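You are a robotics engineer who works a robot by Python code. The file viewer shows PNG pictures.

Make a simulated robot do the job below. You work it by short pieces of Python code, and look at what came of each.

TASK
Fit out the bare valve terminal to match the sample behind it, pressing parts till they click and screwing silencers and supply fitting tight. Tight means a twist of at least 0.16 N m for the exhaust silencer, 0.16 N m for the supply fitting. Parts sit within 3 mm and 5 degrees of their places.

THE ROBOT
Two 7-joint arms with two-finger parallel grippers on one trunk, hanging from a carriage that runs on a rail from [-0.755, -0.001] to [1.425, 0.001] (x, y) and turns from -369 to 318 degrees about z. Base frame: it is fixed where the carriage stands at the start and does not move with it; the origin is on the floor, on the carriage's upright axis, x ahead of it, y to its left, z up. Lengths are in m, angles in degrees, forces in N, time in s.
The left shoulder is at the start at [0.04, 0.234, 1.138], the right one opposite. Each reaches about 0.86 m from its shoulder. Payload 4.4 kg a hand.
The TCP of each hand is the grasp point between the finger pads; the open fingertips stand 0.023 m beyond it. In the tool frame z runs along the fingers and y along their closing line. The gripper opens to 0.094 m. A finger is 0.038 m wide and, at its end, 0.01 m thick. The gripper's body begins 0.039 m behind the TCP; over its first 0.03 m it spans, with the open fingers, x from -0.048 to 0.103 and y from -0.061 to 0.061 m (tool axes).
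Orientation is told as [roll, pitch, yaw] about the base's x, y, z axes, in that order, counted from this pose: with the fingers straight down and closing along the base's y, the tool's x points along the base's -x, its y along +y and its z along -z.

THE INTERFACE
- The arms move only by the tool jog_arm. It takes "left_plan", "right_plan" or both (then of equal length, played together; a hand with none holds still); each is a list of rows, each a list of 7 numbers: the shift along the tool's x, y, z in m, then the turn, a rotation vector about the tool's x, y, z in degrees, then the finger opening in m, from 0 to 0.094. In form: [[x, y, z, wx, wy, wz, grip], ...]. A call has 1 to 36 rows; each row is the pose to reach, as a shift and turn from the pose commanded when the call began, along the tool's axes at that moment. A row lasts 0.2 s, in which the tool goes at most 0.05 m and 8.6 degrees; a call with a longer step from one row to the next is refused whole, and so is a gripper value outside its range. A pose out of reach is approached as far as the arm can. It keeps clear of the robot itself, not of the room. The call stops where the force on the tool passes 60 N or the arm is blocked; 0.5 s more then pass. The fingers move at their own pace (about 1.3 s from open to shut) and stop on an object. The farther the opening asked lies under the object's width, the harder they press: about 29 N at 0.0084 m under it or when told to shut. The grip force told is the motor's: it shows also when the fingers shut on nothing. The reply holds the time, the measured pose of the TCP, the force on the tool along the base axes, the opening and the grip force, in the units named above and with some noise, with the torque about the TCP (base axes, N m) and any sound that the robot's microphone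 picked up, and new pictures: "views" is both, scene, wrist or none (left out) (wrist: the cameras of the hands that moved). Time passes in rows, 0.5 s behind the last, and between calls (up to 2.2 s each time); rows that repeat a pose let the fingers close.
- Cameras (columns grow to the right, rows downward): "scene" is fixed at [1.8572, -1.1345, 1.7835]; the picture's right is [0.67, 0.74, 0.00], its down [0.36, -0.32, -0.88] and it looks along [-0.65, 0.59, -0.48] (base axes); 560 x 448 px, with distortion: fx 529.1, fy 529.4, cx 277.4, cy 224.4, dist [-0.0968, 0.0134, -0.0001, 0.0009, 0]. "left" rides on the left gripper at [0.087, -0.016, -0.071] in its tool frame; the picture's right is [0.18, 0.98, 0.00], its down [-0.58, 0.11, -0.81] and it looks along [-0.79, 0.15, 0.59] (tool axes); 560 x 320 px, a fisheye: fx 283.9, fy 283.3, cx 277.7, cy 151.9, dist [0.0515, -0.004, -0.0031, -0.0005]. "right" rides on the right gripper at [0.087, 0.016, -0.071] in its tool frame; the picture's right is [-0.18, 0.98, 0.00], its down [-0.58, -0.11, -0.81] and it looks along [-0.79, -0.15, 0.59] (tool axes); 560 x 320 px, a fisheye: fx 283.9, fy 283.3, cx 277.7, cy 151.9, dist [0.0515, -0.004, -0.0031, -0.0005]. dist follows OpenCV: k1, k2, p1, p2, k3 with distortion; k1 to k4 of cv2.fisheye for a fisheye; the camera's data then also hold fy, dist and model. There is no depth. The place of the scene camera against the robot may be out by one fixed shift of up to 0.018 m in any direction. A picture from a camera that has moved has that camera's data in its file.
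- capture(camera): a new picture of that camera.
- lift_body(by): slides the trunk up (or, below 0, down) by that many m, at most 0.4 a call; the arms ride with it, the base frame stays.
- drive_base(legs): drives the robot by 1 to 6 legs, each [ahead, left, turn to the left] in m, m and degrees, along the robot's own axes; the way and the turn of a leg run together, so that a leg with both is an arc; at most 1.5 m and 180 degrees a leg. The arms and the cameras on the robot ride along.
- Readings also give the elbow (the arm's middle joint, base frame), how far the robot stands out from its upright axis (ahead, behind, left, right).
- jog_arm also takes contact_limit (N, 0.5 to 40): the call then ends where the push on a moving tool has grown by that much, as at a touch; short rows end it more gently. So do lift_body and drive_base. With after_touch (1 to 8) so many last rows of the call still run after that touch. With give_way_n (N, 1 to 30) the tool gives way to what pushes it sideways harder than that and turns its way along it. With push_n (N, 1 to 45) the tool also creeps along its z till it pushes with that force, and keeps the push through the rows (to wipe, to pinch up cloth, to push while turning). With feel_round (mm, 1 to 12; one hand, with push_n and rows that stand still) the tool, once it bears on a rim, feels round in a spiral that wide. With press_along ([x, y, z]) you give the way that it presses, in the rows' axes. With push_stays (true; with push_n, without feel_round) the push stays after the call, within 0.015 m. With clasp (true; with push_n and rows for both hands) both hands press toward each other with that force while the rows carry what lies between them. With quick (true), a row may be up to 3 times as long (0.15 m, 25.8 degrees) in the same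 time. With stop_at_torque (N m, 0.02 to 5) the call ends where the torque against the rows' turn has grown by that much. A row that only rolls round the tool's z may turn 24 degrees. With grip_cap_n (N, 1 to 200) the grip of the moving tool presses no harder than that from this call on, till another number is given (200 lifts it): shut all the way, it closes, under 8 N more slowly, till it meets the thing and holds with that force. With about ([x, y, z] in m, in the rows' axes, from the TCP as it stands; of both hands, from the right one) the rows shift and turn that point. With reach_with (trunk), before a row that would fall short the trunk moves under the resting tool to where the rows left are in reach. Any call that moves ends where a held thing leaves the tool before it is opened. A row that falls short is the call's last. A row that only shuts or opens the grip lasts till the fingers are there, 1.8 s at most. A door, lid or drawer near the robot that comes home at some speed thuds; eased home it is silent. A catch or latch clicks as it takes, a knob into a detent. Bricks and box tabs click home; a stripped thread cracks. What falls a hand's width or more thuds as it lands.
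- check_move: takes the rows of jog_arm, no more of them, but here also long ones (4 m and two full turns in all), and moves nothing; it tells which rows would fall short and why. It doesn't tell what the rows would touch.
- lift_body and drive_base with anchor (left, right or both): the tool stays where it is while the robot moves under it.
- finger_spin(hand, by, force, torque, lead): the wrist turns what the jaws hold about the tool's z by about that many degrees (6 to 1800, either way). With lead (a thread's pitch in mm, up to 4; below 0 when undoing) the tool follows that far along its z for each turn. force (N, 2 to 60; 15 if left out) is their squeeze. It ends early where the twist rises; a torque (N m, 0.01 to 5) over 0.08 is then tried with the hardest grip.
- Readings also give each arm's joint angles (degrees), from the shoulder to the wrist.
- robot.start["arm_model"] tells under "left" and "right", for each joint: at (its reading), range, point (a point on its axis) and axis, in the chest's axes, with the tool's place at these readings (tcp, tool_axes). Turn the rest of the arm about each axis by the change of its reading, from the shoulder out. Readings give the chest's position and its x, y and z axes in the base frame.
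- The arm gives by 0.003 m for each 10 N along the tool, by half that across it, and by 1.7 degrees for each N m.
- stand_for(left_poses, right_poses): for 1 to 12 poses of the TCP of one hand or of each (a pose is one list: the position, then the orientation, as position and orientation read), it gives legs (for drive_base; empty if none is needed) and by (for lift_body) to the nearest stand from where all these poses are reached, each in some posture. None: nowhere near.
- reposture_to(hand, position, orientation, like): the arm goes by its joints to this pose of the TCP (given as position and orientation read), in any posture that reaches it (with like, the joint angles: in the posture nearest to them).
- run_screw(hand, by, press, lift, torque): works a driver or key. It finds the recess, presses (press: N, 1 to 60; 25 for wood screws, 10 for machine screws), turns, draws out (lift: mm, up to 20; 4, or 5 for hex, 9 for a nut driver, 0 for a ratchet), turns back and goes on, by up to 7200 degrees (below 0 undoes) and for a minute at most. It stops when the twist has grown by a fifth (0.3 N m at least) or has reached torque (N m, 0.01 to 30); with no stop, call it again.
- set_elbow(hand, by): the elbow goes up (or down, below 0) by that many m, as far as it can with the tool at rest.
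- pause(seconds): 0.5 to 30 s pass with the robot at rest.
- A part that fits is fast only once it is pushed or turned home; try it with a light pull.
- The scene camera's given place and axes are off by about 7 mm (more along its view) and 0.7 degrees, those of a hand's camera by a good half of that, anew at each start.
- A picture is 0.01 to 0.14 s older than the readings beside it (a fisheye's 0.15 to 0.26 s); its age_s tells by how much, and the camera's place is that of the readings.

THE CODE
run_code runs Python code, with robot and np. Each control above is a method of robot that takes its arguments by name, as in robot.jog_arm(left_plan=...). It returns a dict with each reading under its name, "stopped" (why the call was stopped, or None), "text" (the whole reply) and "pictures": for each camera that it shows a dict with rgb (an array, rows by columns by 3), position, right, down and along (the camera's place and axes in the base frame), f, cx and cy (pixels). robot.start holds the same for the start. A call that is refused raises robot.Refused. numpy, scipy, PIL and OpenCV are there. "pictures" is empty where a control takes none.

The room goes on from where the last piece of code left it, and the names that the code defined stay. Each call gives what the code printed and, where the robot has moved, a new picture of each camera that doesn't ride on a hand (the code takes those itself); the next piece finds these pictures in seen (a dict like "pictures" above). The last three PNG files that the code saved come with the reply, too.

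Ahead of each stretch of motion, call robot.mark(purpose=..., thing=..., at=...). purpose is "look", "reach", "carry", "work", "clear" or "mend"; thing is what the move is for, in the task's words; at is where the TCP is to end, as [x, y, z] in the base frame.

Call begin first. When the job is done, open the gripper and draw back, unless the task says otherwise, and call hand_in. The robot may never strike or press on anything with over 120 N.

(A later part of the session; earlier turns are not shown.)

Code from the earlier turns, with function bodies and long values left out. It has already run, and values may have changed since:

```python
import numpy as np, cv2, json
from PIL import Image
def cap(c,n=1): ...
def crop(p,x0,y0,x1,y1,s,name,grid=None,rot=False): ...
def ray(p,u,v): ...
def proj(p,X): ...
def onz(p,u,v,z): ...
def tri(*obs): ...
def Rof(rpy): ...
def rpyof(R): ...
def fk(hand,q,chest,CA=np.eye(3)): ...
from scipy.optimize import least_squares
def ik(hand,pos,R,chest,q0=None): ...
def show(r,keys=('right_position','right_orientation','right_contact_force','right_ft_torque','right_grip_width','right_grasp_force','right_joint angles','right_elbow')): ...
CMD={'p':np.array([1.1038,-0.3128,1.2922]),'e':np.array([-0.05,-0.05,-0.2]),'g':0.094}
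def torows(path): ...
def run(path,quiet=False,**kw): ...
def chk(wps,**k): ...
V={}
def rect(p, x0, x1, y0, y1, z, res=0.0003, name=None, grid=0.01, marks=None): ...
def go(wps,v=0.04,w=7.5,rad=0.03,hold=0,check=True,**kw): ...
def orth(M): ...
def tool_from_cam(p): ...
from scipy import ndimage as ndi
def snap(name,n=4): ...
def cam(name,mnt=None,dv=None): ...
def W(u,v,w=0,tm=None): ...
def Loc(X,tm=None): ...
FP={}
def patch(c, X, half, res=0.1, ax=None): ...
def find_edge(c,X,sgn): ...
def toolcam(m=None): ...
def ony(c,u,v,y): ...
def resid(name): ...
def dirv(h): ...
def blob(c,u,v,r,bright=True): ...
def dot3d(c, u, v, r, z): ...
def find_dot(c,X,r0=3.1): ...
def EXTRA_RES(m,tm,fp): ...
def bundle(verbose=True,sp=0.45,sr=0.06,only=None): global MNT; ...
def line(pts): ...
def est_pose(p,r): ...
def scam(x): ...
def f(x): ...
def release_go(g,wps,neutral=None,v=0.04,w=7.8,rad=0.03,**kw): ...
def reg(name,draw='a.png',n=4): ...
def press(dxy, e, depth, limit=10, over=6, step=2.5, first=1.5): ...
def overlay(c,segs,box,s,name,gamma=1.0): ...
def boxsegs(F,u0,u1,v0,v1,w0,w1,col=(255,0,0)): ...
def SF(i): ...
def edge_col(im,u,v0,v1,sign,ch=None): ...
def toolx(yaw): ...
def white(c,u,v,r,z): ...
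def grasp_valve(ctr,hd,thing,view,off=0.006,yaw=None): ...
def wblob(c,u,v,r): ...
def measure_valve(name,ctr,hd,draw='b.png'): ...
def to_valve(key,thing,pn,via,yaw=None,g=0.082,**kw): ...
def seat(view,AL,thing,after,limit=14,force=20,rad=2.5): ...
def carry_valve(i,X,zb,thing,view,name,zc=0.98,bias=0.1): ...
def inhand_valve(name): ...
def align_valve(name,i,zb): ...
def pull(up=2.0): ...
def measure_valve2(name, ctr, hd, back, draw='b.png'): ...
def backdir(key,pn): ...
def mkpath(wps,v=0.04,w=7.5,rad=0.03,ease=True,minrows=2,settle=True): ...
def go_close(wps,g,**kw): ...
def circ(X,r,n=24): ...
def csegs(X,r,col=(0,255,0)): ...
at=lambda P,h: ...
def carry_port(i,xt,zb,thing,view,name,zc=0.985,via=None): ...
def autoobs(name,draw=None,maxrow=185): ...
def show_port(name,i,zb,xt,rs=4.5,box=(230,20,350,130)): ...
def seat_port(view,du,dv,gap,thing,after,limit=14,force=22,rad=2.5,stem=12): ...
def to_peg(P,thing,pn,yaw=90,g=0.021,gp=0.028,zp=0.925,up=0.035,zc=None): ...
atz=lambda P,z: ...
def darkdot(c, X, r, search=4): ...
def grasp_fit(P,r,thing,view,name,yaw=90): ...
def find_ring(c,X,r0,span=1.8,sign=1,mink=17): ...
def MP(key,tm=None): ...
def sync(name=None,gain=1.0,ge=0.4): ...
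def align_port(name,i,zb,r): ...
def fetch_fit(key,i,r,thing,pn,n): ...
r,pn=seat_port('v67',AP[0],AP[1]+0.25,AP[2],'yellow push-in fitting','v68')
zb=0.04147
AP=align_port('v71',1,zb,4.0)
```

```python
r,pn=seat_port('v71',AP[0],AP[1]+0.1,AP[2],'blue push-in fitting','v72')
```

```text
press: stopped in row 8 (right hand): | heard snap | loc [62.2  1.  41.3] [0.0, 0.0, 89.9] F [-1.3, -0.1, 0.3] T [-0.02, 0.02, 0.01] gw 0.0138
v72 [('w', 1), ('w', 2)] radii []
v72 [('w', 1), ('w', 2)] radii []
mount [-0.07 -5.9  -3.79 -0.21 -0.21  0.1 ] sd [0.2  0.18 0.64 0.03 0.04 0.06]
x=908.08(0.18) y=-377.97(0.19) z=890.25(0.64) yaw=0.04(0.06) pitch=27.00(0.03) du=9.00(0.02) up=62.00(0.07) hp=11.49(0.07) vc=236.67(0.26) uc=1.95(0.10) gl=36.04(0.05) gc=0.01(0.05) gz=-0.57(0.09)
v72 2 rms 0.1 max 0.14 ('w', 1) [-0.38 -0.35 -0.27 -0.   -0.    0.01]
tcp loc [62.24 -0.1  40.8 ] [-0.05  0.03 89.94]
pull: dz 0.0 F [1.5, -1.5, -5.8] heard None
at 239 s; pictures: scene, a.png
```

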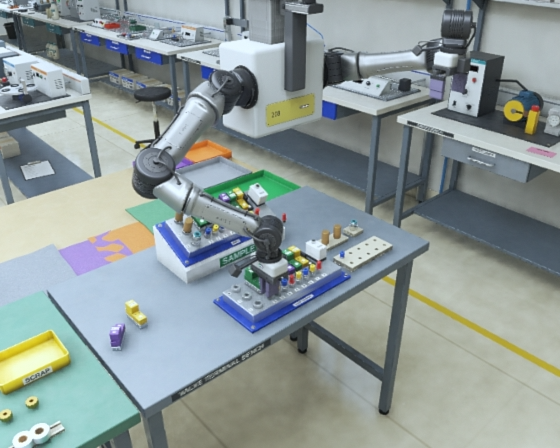

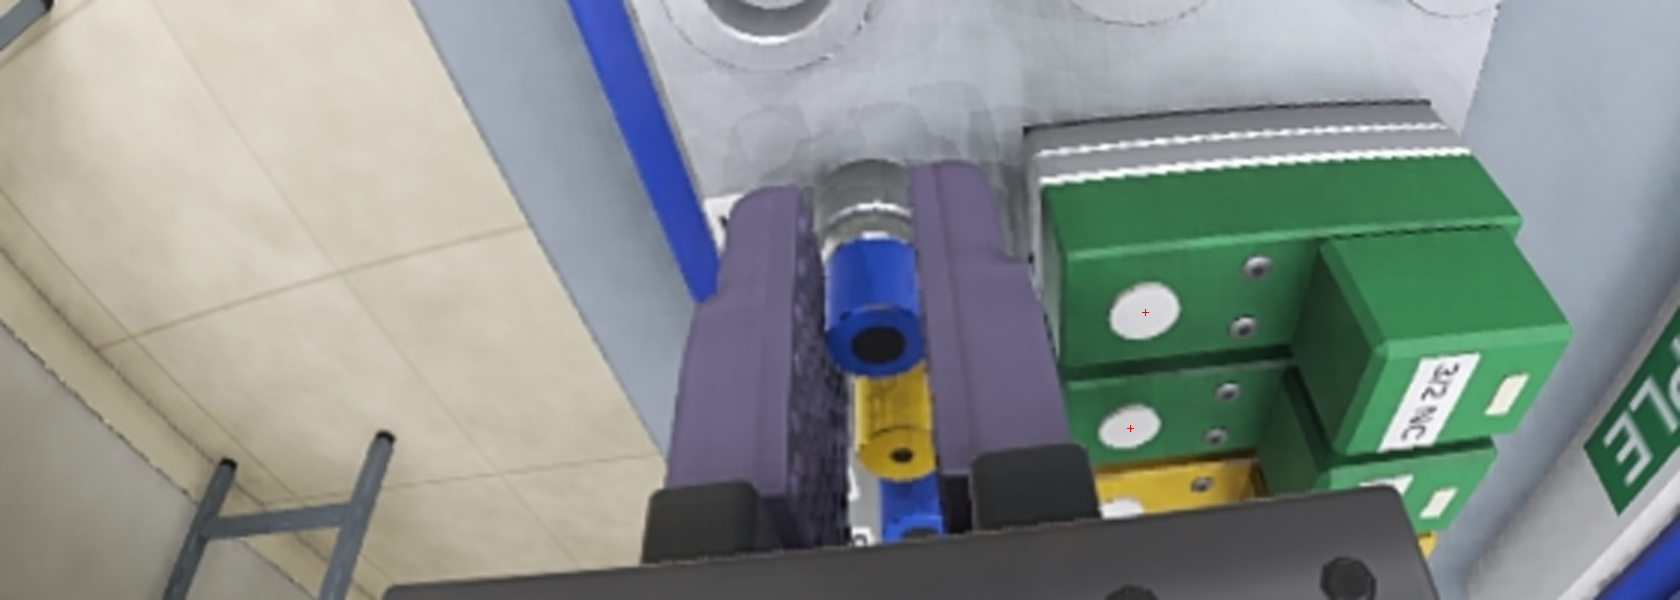

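```python
pts={'t5':W(-28,-47,9.6),'t3':W(20,-47,9.6),'t1':W(68,-47,9.6),'S1':np.array([.8389,-.027,.9062]),'S2':np.array([.8389,.0279,.9069]),'SF':np.array([.84,.112,.892])}
for k,X in pts.items():
    L=[]
    for v in V:
        try: c=cam(v)
        except Exception: continue
        d=X-c['position']
        if d@c['along']<0.02: continue
        p=proj(c,X)
        if 5<p[0]<555 and 5<p[1]<175: L.append(f"{v}({p[0]:.0f},{p[1]:.0f},d{np.linalg.norm(d)*1000:.0f},yaw{rpyof(c['R'])[2]:.0f})")
    print(k,' '.join(L))
print(FP.keys())
```

```text
t5 v1(142,41,d316,yaw-0) R0(253,164,d518,yaw0) R1(256,96,d636,yaw0) v5(506,84,d197,yaw180) v5b(508,87,d195,yaw180) v6(513,100,d190,yaw-180) v15(388,160,d232,yaw97)
t3 v1(162,75,d336,yaw-0) R1(261,111,d668,yaw0) v5(533,15,d175,yaw180) v5b(536,17,d173,yaw180) v6(545,30,d167,yaw-180) v9(25,155,d292,yaw0) v10(24,162,d290,yaw-0) v15(329,163,d222,yaw97) v38(227,8,d125,yaw90) v39(225,17,d116,yaw91)
t1 v1(180,104,d361,yaw-0) R1(266,124,d703,yaw0) v15(267,166,d221,yaw97) v38(130,35,d144,yaw90) v39(123,44,d137,yaw91)
S1 R0(474,128,d541,yaw0) R1(437,63,d652,yaw0) v57(100,57,d134,yaw135) v58(43,87,d109,yaw135)
S2 R0(499,125,d570,yaw0) R1(460,62,d677,yaw0) v49(544,90,d188,yaw90) v53(512,31,d142,yaw90) v57(89,129,d176,yaw135) v58(50,165,d155,yaw135) v61(488,94,d162,yaw90) v62(526,132,d141,yaw90)
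SF R0(529,116,d630,yaw0) R1(488,57,d731,yaw0) v11(171,134,d206,yaw-51) v12(127,173,d163,yaw-53) v49(483,155,d249,yaw90) v53(452,130,d200,yaw90) v54(476,160,d178,yaw90) v57(90,171,d256,yaw135) v61(438,162,d229,yaw90) v65(472,84,d173,yaw90) v66(505,111,d150,yaw90) v69(502,124,d222,yaw90) v70(529,151,d201,yaw90)
dict_keys(['t5', 't3', 't1', 's1', 's2', 'b_rl', 'b_rr', 'f_rl', 'f_rr', 'b_dot', 'b_fl', 'b_fr'])
at 239 s; pictures: none, as the robot has not moved
```

```python
def mosaic(items,file,half=45,s=4,cols=4,gamma=.8,segs=None):
    tiles=[]
    for v,X in items:
        c=cam(v); p=proj(c,X); x0=int(np.clip(p[0]-half,0,560-2*half)); y0=int(np.clip(p[1]-half,0,320-2*half))
        overlay(c,segs or [],(x0,y0,x0+2*half,y0+2*half),s,'tmp.jpg',gamma); a=np.array(Image.open('tmp.jpg')); cv2.putText(a,v,(30,a.shape[0]-10),0,.7,(255,255,0),2); tiles.append(a)
    while len(tiles)%cols: tiles.append(np.zeros_like(tiles[0]))
    Image.fromarray(np.vstack([np.hstack(tiles[i:i+cols]) for i in range(0,len(tiles),cols)])).save(file)
lo=np.array([0,0,-0.02])
mosaic([('v57',pts['S1']+lo),('v58',pts['S1']+lo),('v53',pts['S2']+lo),('v57',pts['S2']+lo),('v61',pts['S2']+lo),('v62',pts['S2']+lo)],'a.png',half=55,s=5,cols=3)
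lo=np.array([0,0,-0.012])
mosaic([(v,pts['SF']+lo) for v in('v11','v12','v54','v65','v66','v53')],'b.png',half=40,s=7,cols=3)
mosaic([('v38',pts['t1']),('v39',pts['t1']),('v15',pts['t1']),('v38',pts['t3']),('v6',pts['t3']),('v6',pts['t5'])],'c.png',half=40,s=7,cols=3)
```

```text
at 239 s; pictures: a.png, b.png, c.png
```

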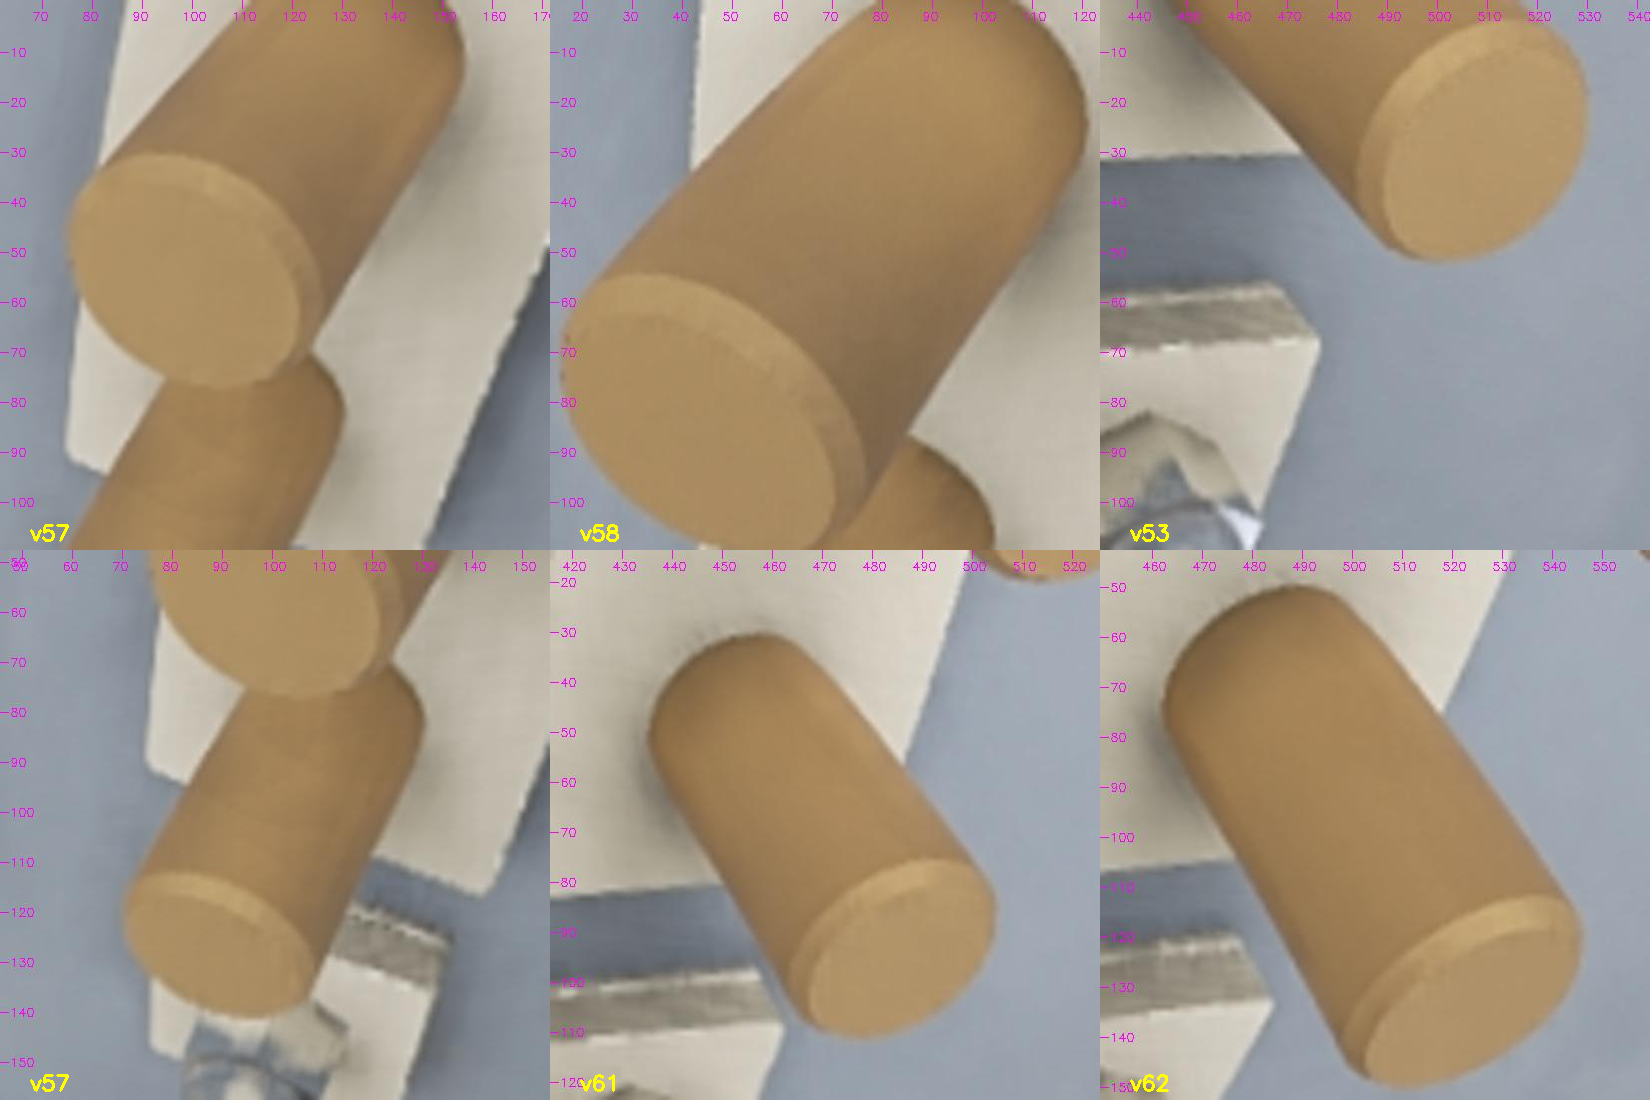

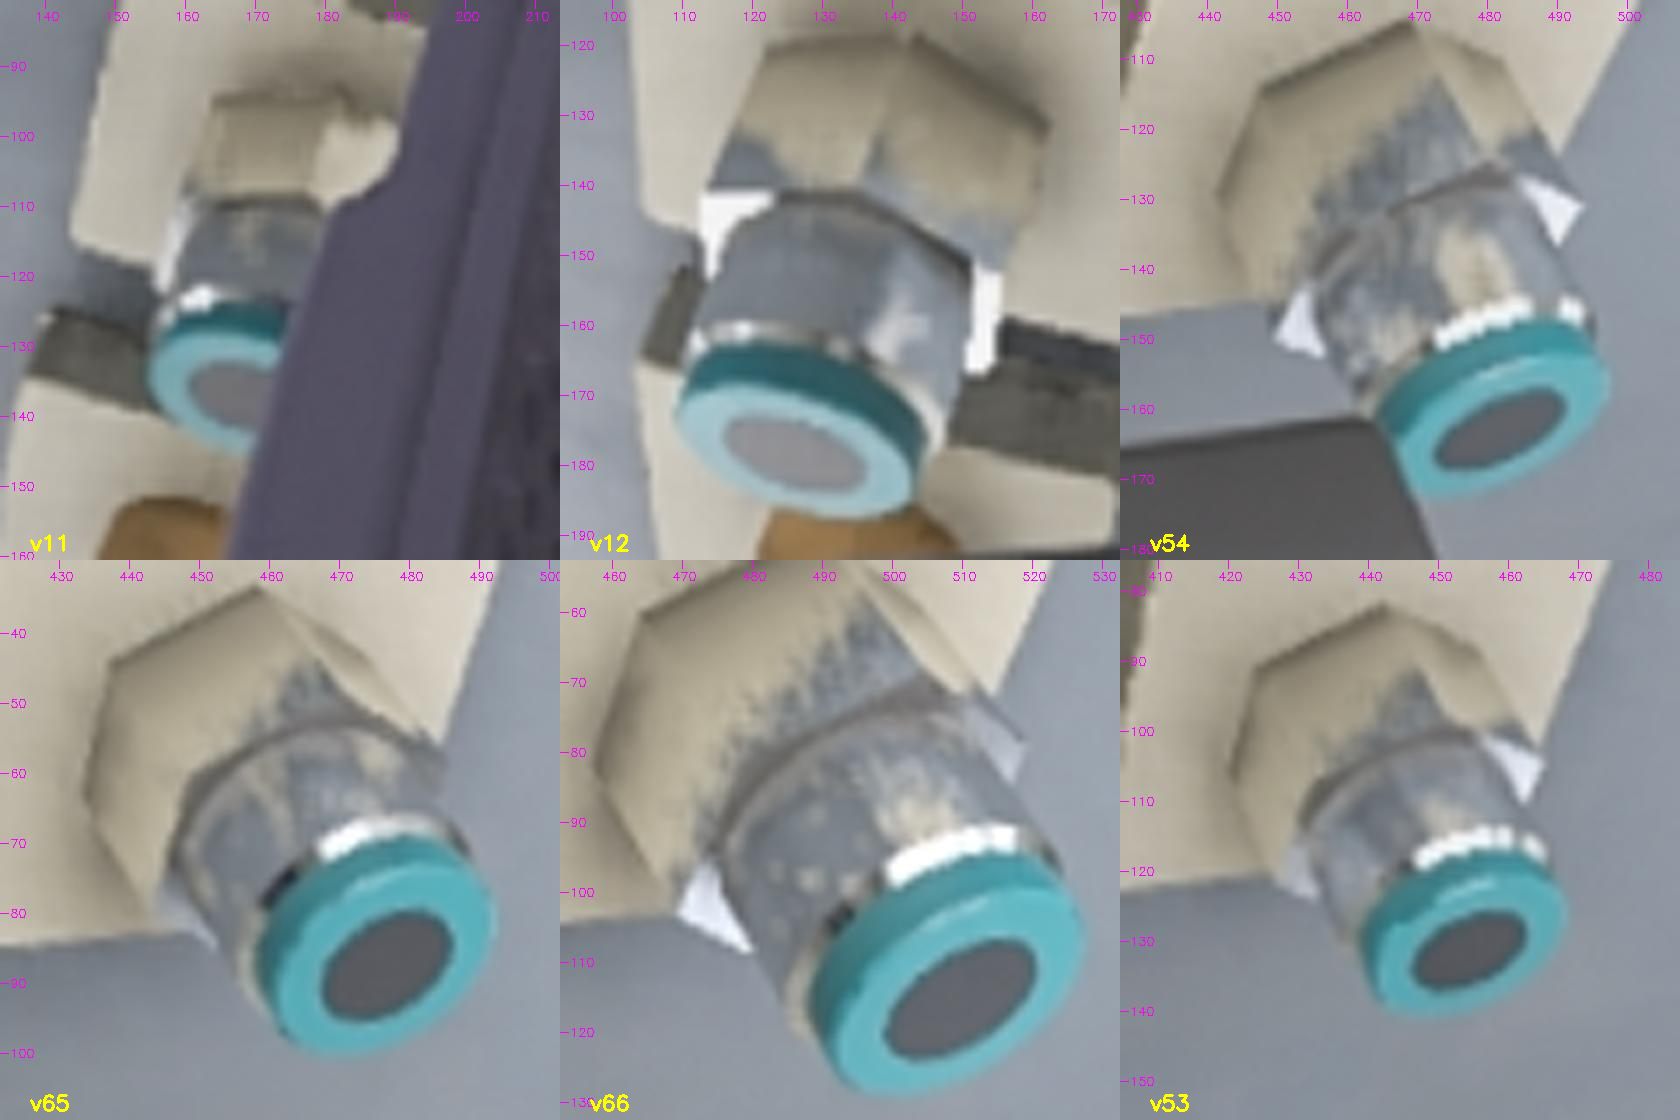

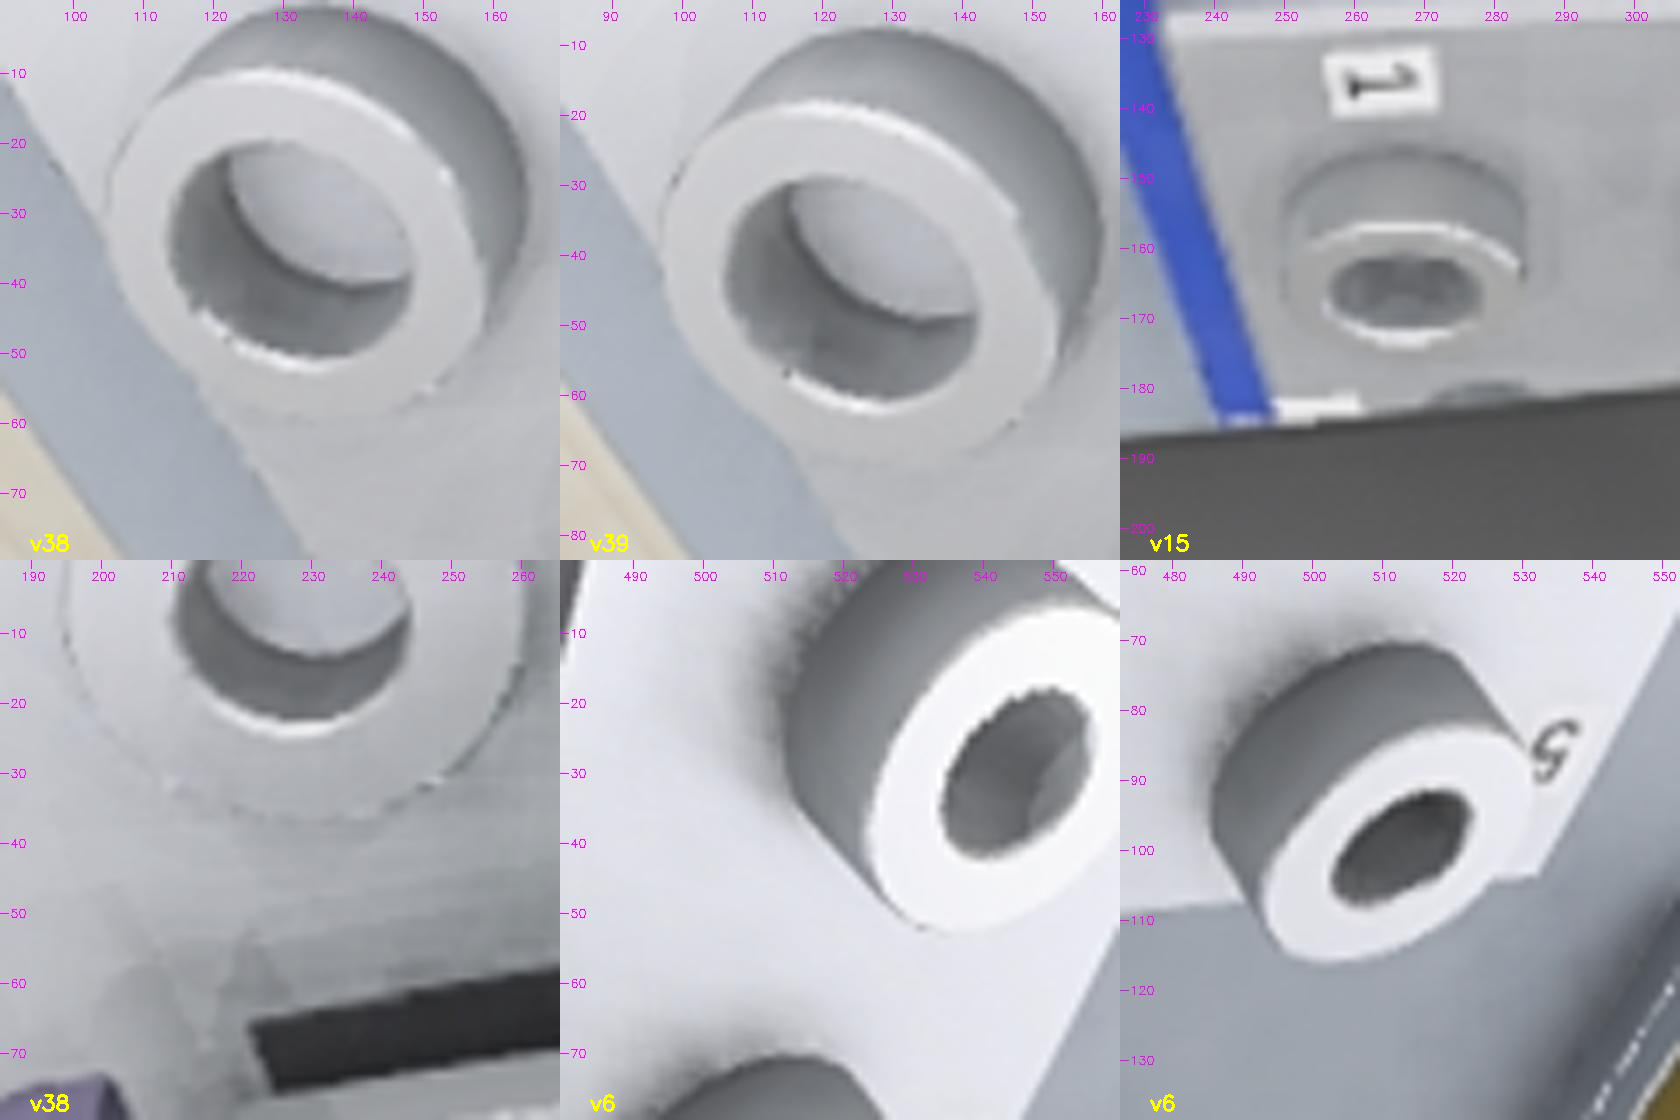

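```python
from scipy.spatial import ConvexHull
def ring3(X,r,n=48):
    th=np.linspace(0,2*np.pi,n,endpoint=False); return np.array(X)+np.c_[np.cos(th),np.sin(th),0*th]*r/1000
def sil_pts(X,R,H,ch=1.5):   # X = top centre
    X=np.array(X); return np.vstack([ring3(X,R-ch),ring3(X-[0,0,ch/1000],R),ring3(X-[0,0,(H-ch)/1000],R),ring3(X-[0,0,H/1000],R-ch)])
def hull_dist(P2,Q):
    h=ConvexHull(P2); return (Q@h.equations[:,:2].T+h.equations[:,2]).max(1)
def brown_edges(c,thr=45):
    a=c['rgb'].astype(np.float32); g=cv2.GaussianBlur((a[...,0]-a[...,2])/(a.sum(2)+30)*300,(0,0),.6)
    s=4; G=cv2.resize(g,None,fx=s,fy=s,interpolation=cv2.INTER_CUBIC)
    cs,_=cv2.findContours((G>thr).astype(np.uint8),cv2.RETR_LIST,cv2.CHAIN_APPROX_NONE)
    Q=np.vstack([q[:,0] for q in cs if len(q)>60]).astype(float); Q=(Q+.5)/s-.5
    return Q[(Q[:,0]>1)&(Q[:,0]<558)&(Q[:,1]>1)][::3],g
Q,g=brown_edges(cam('v61')); print(g[70,465],g[50,420],g[70,510],g[95,485],g[40,445])
def fit_sil(views,X0,R=10,H=42):
    data=[]
    for v in views:
        c=cam(v); Q,_=brown_edges(c,32); data.append((c,Q))
    x=np.r_[X0*1000,R,H]
    for tol in(7,3,1.5):
        sel=[(c,Q[np.abs(hull_dist(proj(c,sil_pts(x[:3]/1000,x[3],x[4])),Q))<tol]) for c,Q in data]
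        s=least_squares(lambda x:np.concatenate([hull_dist(proj(c,sil_pts(x[:3]/1000,x[3],x[4])),Q) for c,Q in sel]),x,loss='soft_l1',f_scale=.5,diff_step=None); x=s.x
    print(x.round(2),'rms',np.sqrt((s.fun**2).mean()).round(2),[len(Q) for c,Q in sel]); return x
xS2=fit_sil(['v49','v53','v57','v58','v61','v62'],pts['S2'])
xS1=fit_sil(['v57','v58','v49','v61'],pts['S1'])
for vs in(['v53','v61'],['v61','v62'],['v57','v61'],['v53','v57']): fit_sil(vs,pts['S2'])
segs=[]
for x in(xS1,xS2):
    X=x[:3]/1000; segs+=csegs(X,x[3]-1.5)+csegs(X-[0,0,.0015],x[3])+csegs(X-[0,0,(x[4]-1.5)/1000],x[3])
lo=np.array([0,0,-0.02])
mosaic([('v57',pts['S1']+lo),('v58',pts['S1']+lo),('v53',pts['S2']+lo),('v57',pts['S2']+lo),('v61',pts['S2']+lo),('v62',pts['S2']+lo)],'a.png',half=55,s=5,cols=3,segs=segs)
```

```text
66.032486 13.11137 -13.38121 57.22609 65.141464
[839.23  29.17 906.69  12.18  45.  ] rms 0.75 [118, 138, 210, 243, 256, 309]
[839.39 -26.84 906.28  12.37  45.33] rms 0.57 [198, 282, 0, 77]
[841.95  26.62 909.04  11.82  43.8 ] rms 0.39 [167, 260]
[841.55  27.02 908.7   11.94  44.09] rms 0.44 [260, 319]
[839.62  29.17 906.63  12.19  44.96] rms 0.38 [210, 260]
[839.55  28.33 906.63  12.09  44.63] rms 0.5 [167, 211]
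at 239 s; pictures: a.png
```

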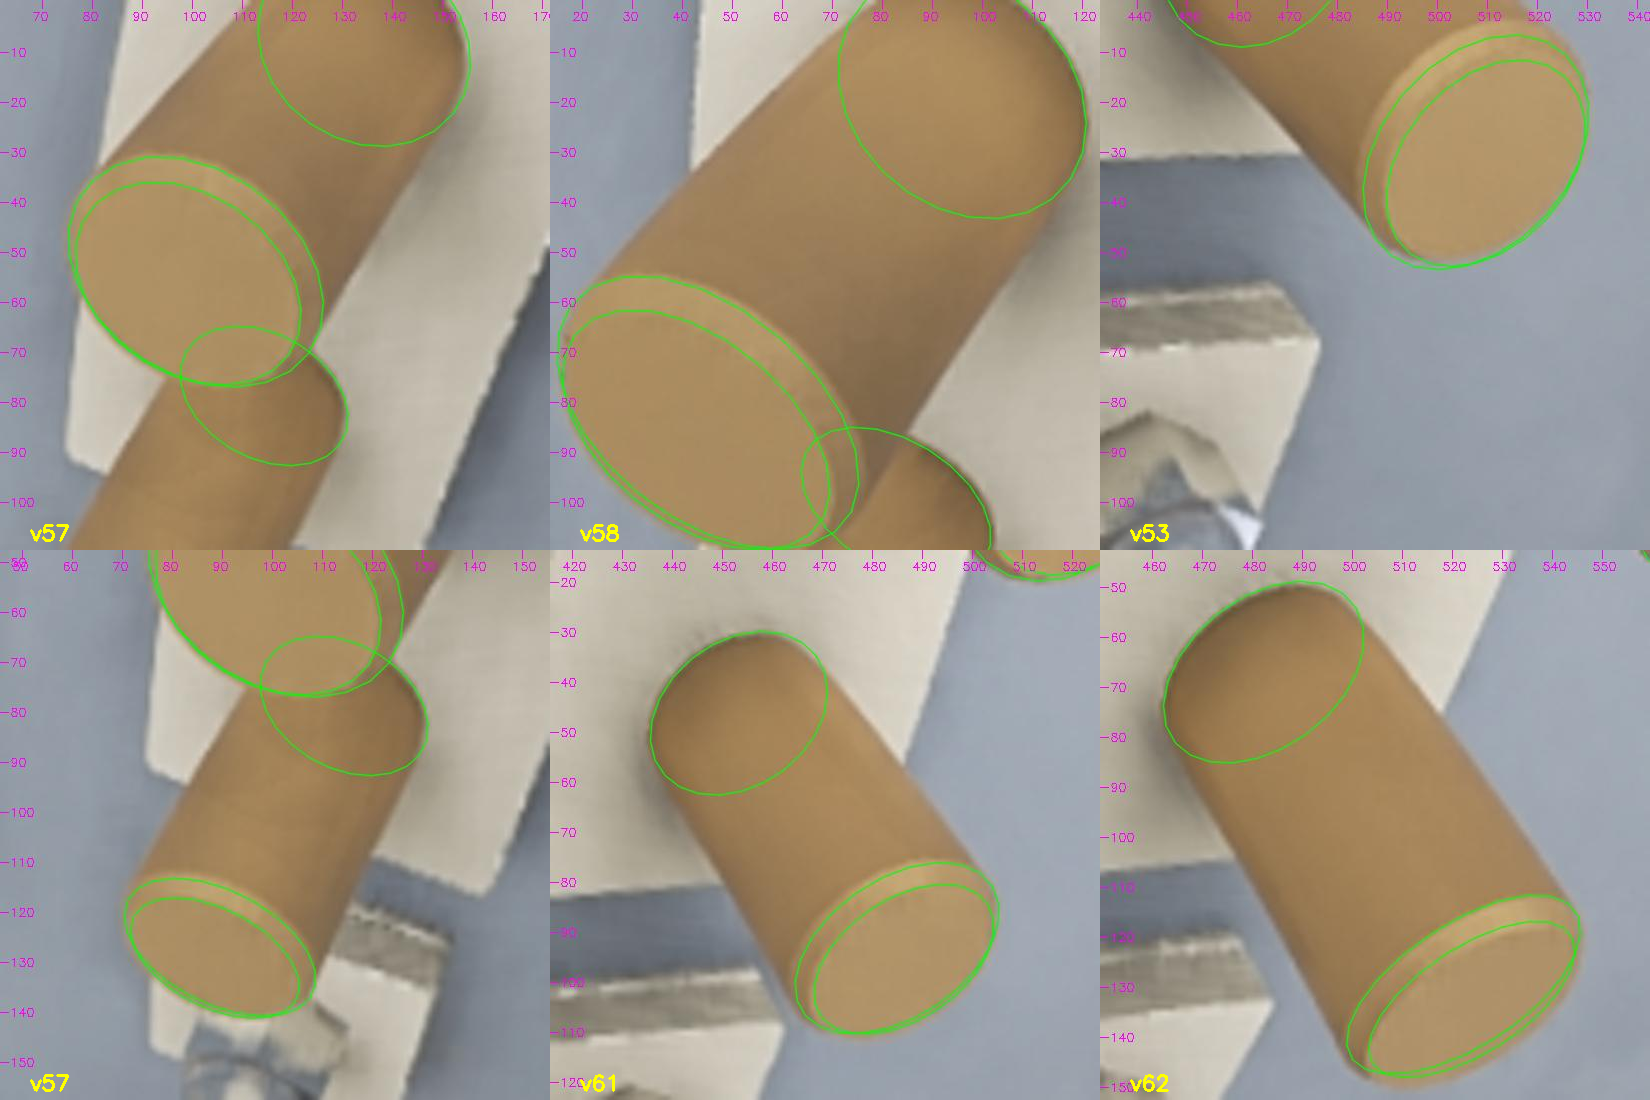

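```python
def disc_px(c,X,r=5.0):
    # centre of the grey bore inside the teal ring (low saturation inside high saturation)
    for it in range(5):
        a,U,Vv,eu,ev,ok=patch(c,X,9,0.15); g=a[...,1]-a[...,0]; rr=np.hypot(U,Vv)
        lab,n=ndi.label(g<0.5*(np.median(g[rr<2])+np.percentile(g[rr<9],80))); j=lab[lab.shape[0]//2,lab.shape[1]//2]
        w=(lab==j)&(rr<7.5); X=X+((w*U).sum()*eu+(w*Vv).sum()*ev)/w.sum()/1000
    return proj(c,X),np.sqrt(w.sum()*.15**2/np.pi)
obs=[]
for v in('v12','v53','v54','v65','v66','v69','v70','v49'):
    c=cam(v); p,rd=disc_px(c,np.array([.8395,.113,.8915])); print(v,p.round(1),round(rd,2)); obs.append((c,*p))
XSF,e=tri(*obs); print(XSF,e)
def hexsegs(X,af,ang,h,col=(255,0,0)):
    th=np.radians(ang+30+60*np.arange(7)); q=np.array(X)+np.c_[np.cos(th),np.sin(th),0*th]*af/np.sqrt(3)/1000; t=q+[0,0,h/1000]
    return [(q[i],q[i+1],col) for i in range(6)]+[(t[i],t[i+1],col) for i in range(6)]+[(q[i],t[i],col) for i in range(6)]
for v,pp in(('v12',[(122.5,120.3),(143,118.3),(162,131.5)]),('v66',[(457.5,78.5),(464,60.5)]),('v65',[(433.5,63),(437.3,44.5),(458,33.3)]),('v54',[(441.3,131),(447.7,114),(469,104.5),(482.3,110.3)])):
    for p in pp:
        q=(onz(cam(v),*p,0.863)-XSF)*1000; print(v,q[:2].round(1),np.hypot(*q[:2]).round(1),np.degrees(np.arctan2(q[1],q[0])).round(0))
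for k,r0 in(('t1',8.5),('t3',6.9),('t5',6.9)):
    for v in('v15','v38','v39','v5','v5b','v6','v72'):
        c=cam(v); o=find_ring(c,pts[k],r0,mink=12)
        if o: print(k,v,o[0].round(1),round(o[1],2),Loc(onz(c,*o[0],pts[k][2])).round(2))
```

```text
v12 [129.1 176.6] 4.95
v53 [454.5 131.5] 5.85
v54 [478.4 159.2] 6.31
v65 [476.8  87.8] 6.02
v66 [509.9 115.7] 6.18
v69 [506.1 126.1] 5.76
v70 [530.4 151.3] 5.99
v49 [487.  156.9] 5.44
[0.8395 0.1109 0.8944] [2.2, 0.3, 1.6, 1.4, 1.2, 0.7, 1.5, 1.3]
v12 [-11.4   7. ] 13.4 149.0
v12 [ 0.7 14. ] 14.0 87.0
v12 [12.9  6.7] 14.6 27.0
v66 [12.5  5.6] 13.7 24.0
v66 [12.  -6.3] 13.5 -28.0
v65 [11.3  8. ] 13.9 35.0
v65 [11.5 -5.9] 12.9 -27.0
v65 [ -0.9 -13.2] 13.3 -94.0
v54 [10.6  9.2] 14.0 41.0
v54 [10.7 -6.8] 12.7 -33.0
v54 [ -1.9 -13.5] 13.6 -98.0
v54 [-14.   -7.1] 15.7 -153.0
t1 v38 [131.1  35.7] 8.72 [ 67.83 -46.5    9.6 ]
t1 v39 [124.2  45.3] 8.67 [ 67.99 -46.29   9.6 ]
t3 v38 [227.3   7.8] 7.12 [ 19.81 -46.83   9.6 ]
t3 v39 [225.   17.7] 7.04 [ 20.05 -46.6    9.6 ]
t3 v5 [532.7  14.7] 7.05 [ 19.94 -46.8    9.6 ]
t3 v5b [535.9  17.4] 7.08 [ 19.83 -46.83   9.6 ]
t3 v6 [545.   30.4] 7.14 [ 19.8 -46.9   9.6]
t5 v5 [505.1  83.6] 6.86 [-27.88 -46.58   9.6 ]
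t5 v5b [507.6  86.7] 6.91 [-28.14 -46.77   9.6 ]
t5 v6 [512.9  99.9] 6.94 [-28.22 -46.9    9.6 ]
at 239 s; pictures: none, as the robot has not moved
```

```python
B=np.array([0.8393,0.1115,0.863])
segs=hexsegs(B,24,0,15)+csegs(B+[0,0,.015],11.5)+csegs(B+[0,0,.027],11.5)+csegs(B+[0,0,.031],10)+csegs(B+[0,0,.031],6)
lo=np.array([0,0,-0.012])
mosaic([(v,pts['SF']+lo) for v in('v11','v12','v54','v65','v66','v53')],'b.png',half=40,s=7,cols=3,segs=segs)
print(robot.start.keys())
print(CMD['last']['text'])
import inspect; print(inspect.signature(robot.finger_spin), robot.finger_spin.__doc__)
```

```text
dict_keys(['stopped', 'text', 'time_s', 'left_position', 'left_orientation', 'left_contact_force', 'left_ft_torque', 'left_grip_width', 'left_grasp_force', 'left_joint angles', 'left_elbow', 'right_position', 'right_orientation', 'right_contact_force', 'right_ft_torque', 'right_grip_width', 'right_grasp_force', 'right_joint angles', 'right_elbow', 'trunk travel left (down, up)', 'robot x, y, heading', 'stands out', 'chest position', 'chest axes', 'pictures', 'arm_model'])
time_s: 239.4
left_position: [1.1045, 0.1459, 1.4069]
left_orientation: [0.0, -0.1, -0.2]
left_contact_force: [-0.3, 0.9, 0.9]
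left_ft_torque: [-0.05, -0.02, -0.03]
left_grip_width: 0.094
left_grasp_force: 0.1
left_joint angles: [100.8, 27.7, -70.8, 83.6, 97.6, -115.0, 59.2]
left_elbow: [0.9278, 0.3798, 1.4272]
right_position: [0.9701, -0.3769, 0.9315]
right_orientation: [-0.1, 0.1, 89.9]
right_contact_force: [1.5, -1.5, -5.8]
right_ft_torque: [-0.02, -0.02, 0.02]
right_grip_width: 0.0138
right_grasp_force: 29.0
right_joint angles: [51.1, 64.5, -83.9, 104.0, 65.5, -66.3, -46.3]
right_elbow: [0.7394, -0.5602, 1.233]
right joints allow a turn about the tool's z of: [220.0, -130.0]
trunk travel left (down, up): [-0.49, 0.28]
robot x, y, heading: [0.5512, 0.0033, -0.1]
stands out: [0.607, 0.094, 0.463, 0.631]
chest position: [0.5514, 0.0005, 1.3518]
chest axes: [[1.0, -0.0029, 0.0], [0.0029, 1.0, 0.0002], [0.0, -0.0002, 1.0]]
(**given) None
at 239 s; pictures: b.png
```

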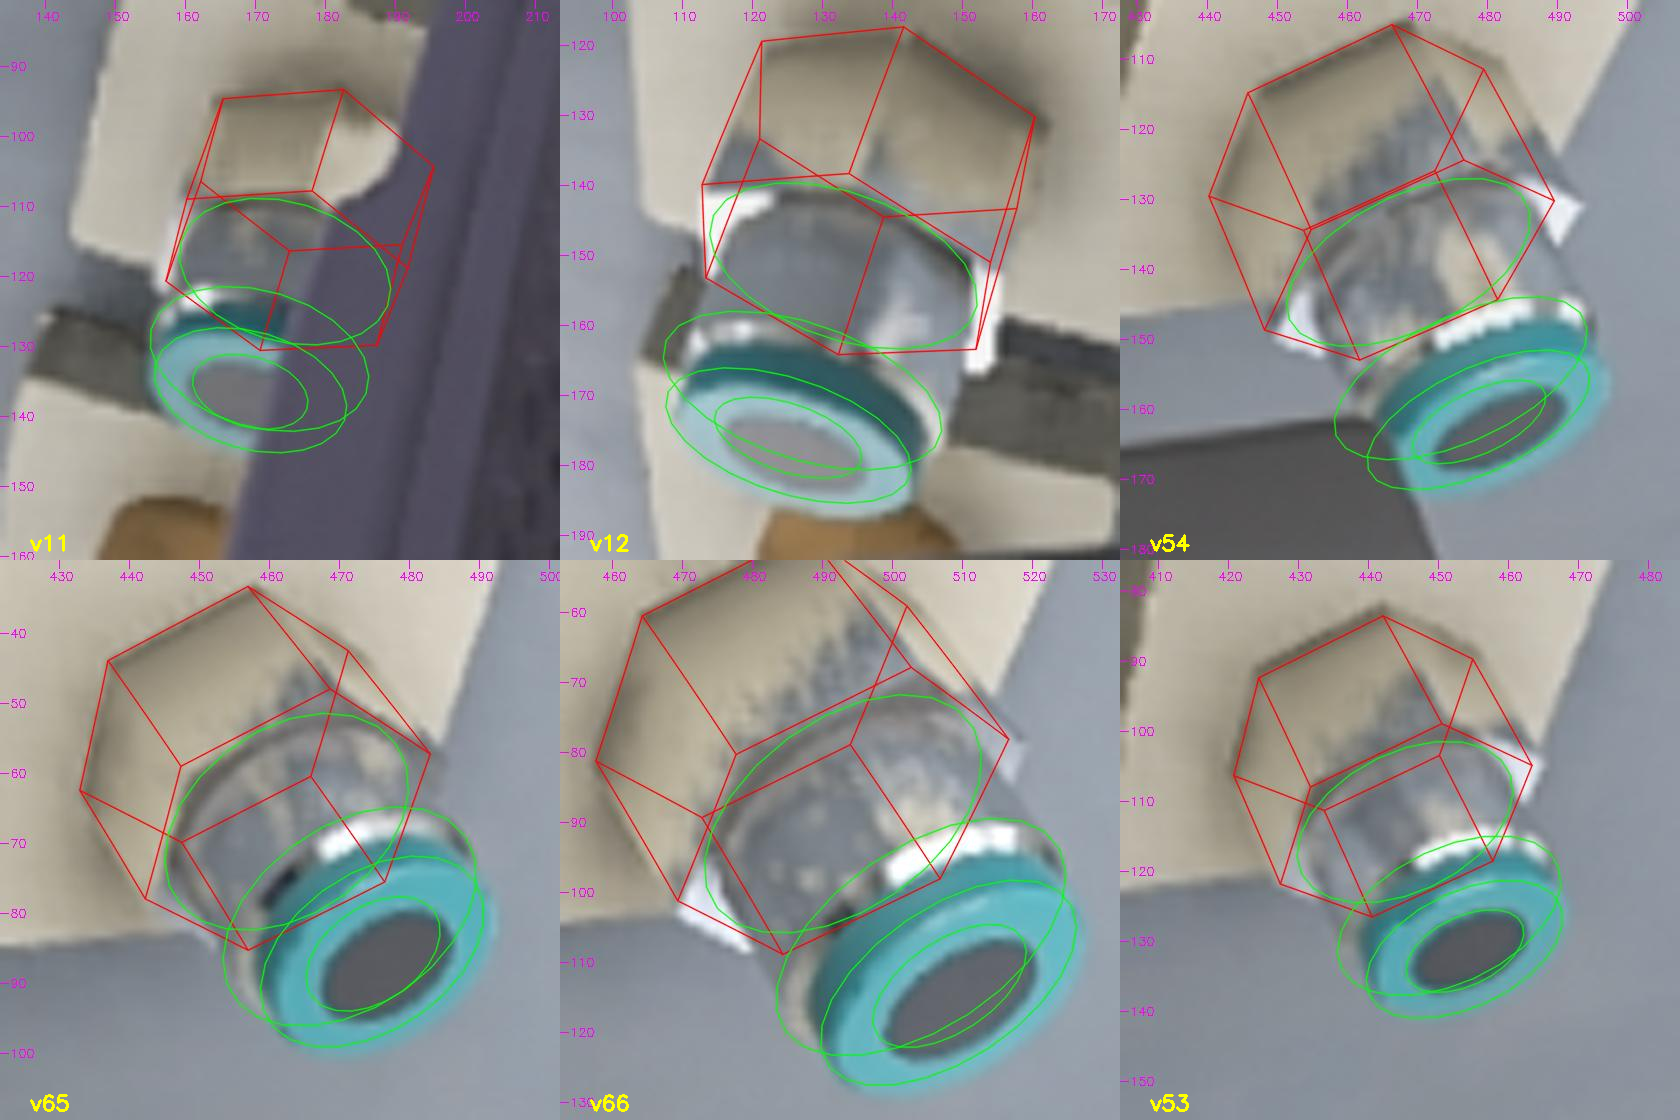

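```python
ZB=0.863
PSF=np.array([0.8388,0.1113,ZB+0.032])
r=to_peg(PSF,'supply fitting',pn,yaw=150,g=0.023,gp=0.040,zp=0.927,up=0.052,zc=0.98)
c=snap('v73',4)
p,rd=disc_px(c,PSF); X=onz(c,*p,PSF[2]); print(X,rd,(X-PSF)*1000)
def sfsegs(B,ang=0): return hexsegs(B,24,ang,16)+csegs(B+[0,0,.016],11)+csegs(B+[0,0,.028],11)+csegs(B+[0,0,.032],10)+csegs(B+[0,0,.032],6)
overlay(c,sfsegs(atz(X,ZB)),(200,0,380,150),7,'b.png',.8)
Image.fromarray(c['rgb']).resize((1120,640)).save('a.png')
```

```text
stopped: None t 244.1
position=[0.8466, 0.1048, 0.9298]; orientation=[-0.2, 0.1, 149.9]; contact_force=[-0.6, -0.3, 0.1]; ft_torque=[0.01, 0.02, 0.02]; grip_width=0.0398; grasp_force=0.0; joint angles=[52.7, 2.2, -98.5, 100.2, 51.3, -88.1, -48.6]; elbow=[0.8866, -0.2196, 1.1207]
EXTRA {"right joints allow a turn about the tool's z of": [210.0, -140.0]}
  meas-cmd mm [-0.9 -1.5  2.8]
[0.8402 0.1121 0.895 ] 5.921572178231587 [1.3772 0.8056 0.    ]
at 244 s; pictures: scene, b.png, a.png
```

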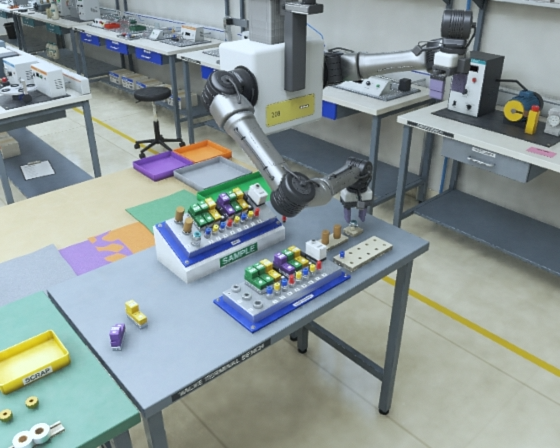

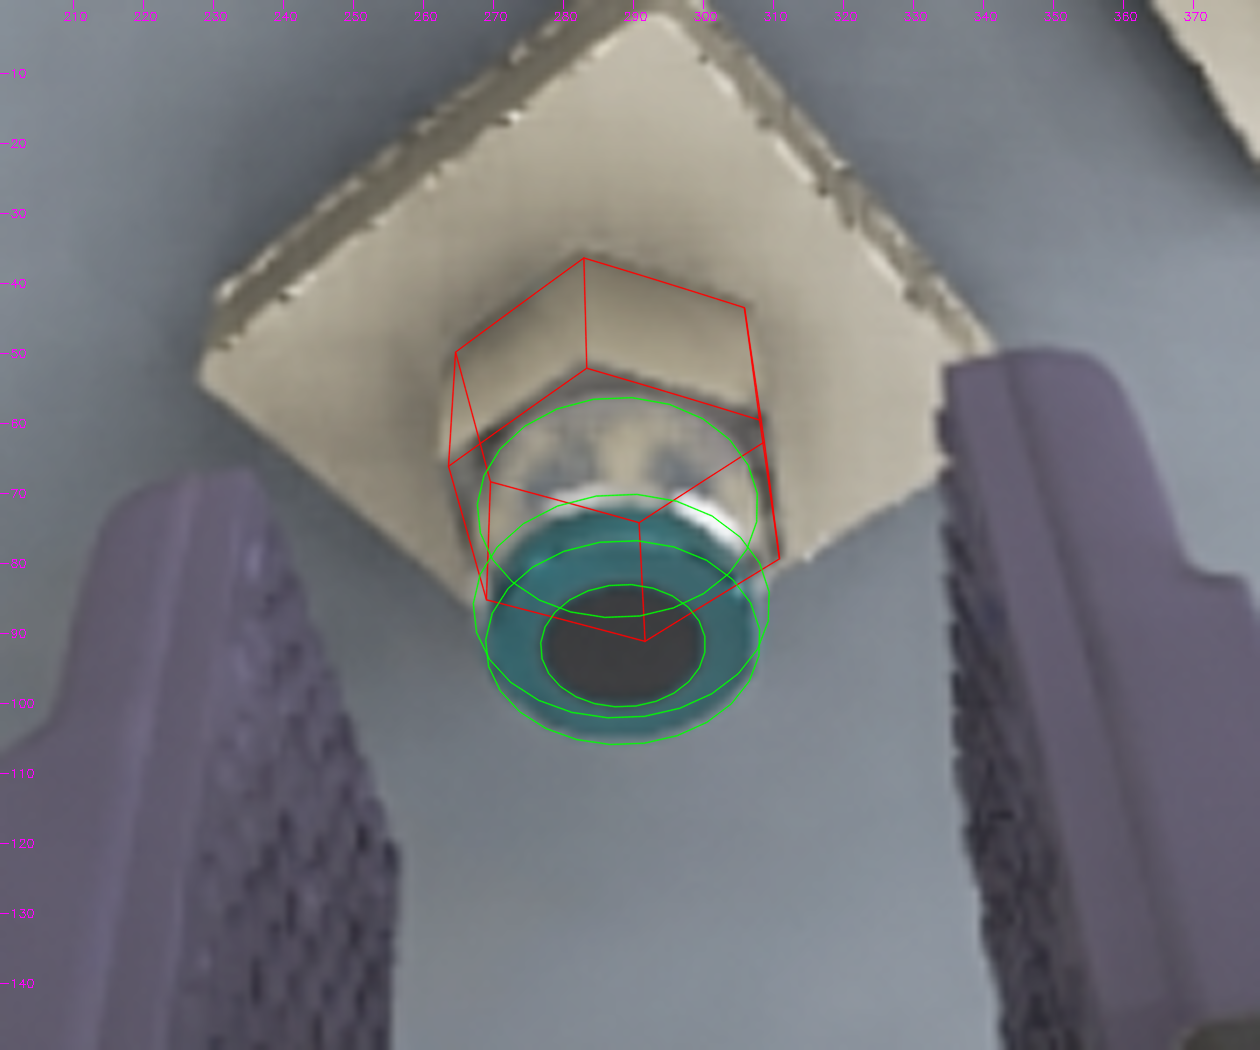

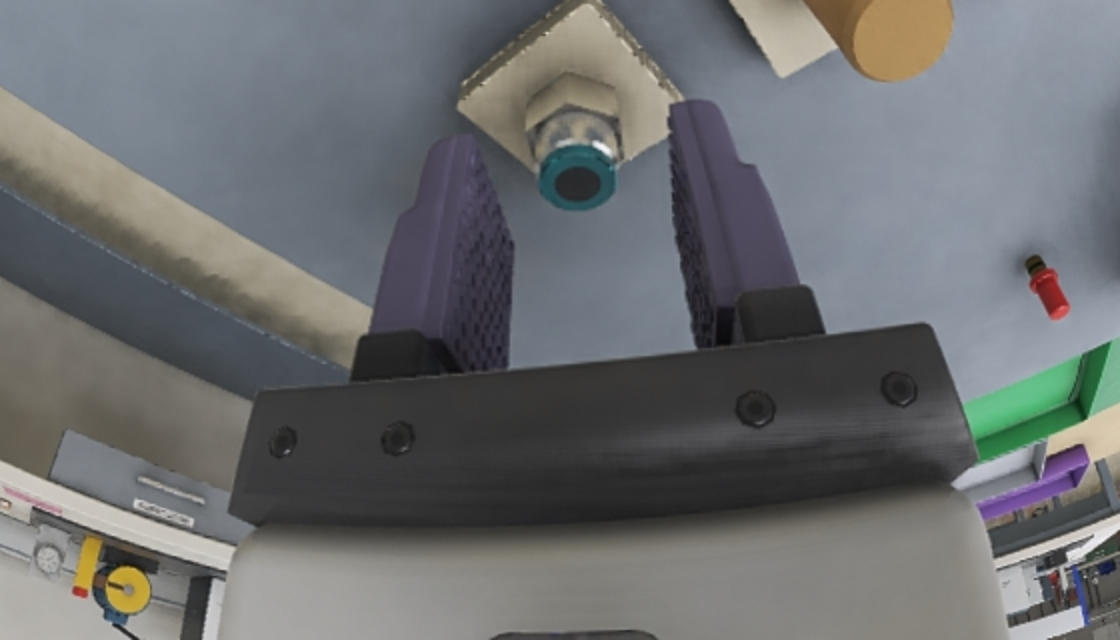

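```python
sync('v73',0.9); tg=atz(X,ZB+0.0275)-0.0003*toolx(150)
robot.mark(purpose='reach',thing='supply fitting',at=tg.tolist())
go_close([(tg+[0,0,0.018],[0,0,150],0.036),(tg,None,None)],0.0,v=0.02,rad=0.008)
c=snap('v74',4); p,rd=disc_px(c,atz(c['t'],PSF[2])); X=onz(c,*p,PSF[2]); Xt=c['R'].T@(X-c['t'])*1000; print('in hand',Xt.round(2),rd,c['t'])
overlay(c,sfsegs(atz(X,ZB)),(220,30,370,180),8,'b.png',.8)
```

```text
stopped: None t 245.9
position=[0.8393, 0.1124, 0.8905]; orientation=[-0.2, 0.1, 149.8]; contact_force=[0.4, -0.2, -0.2]; ft_torque=[0.02, 0.01, 0.0]; grip_width=0.0243; grasp_force=29.0; joint angles=[49.6, 0.8, -100.9, 94.8, 48.4, -84.2, -49.8]; elbow=[0.87, -0.2092, 1.1065]
EXTRA {"right joints allow a turn about the tool's z of": [210.0, -140.0]}
  meas-cmd mm [-0.6  0.1  0. ]
in hand [ 0.36  1.09 -5.63] 5.981740073416757 [0.8394 0.1122 0.8894]
at 246 s; pictures: scene, b.png
```

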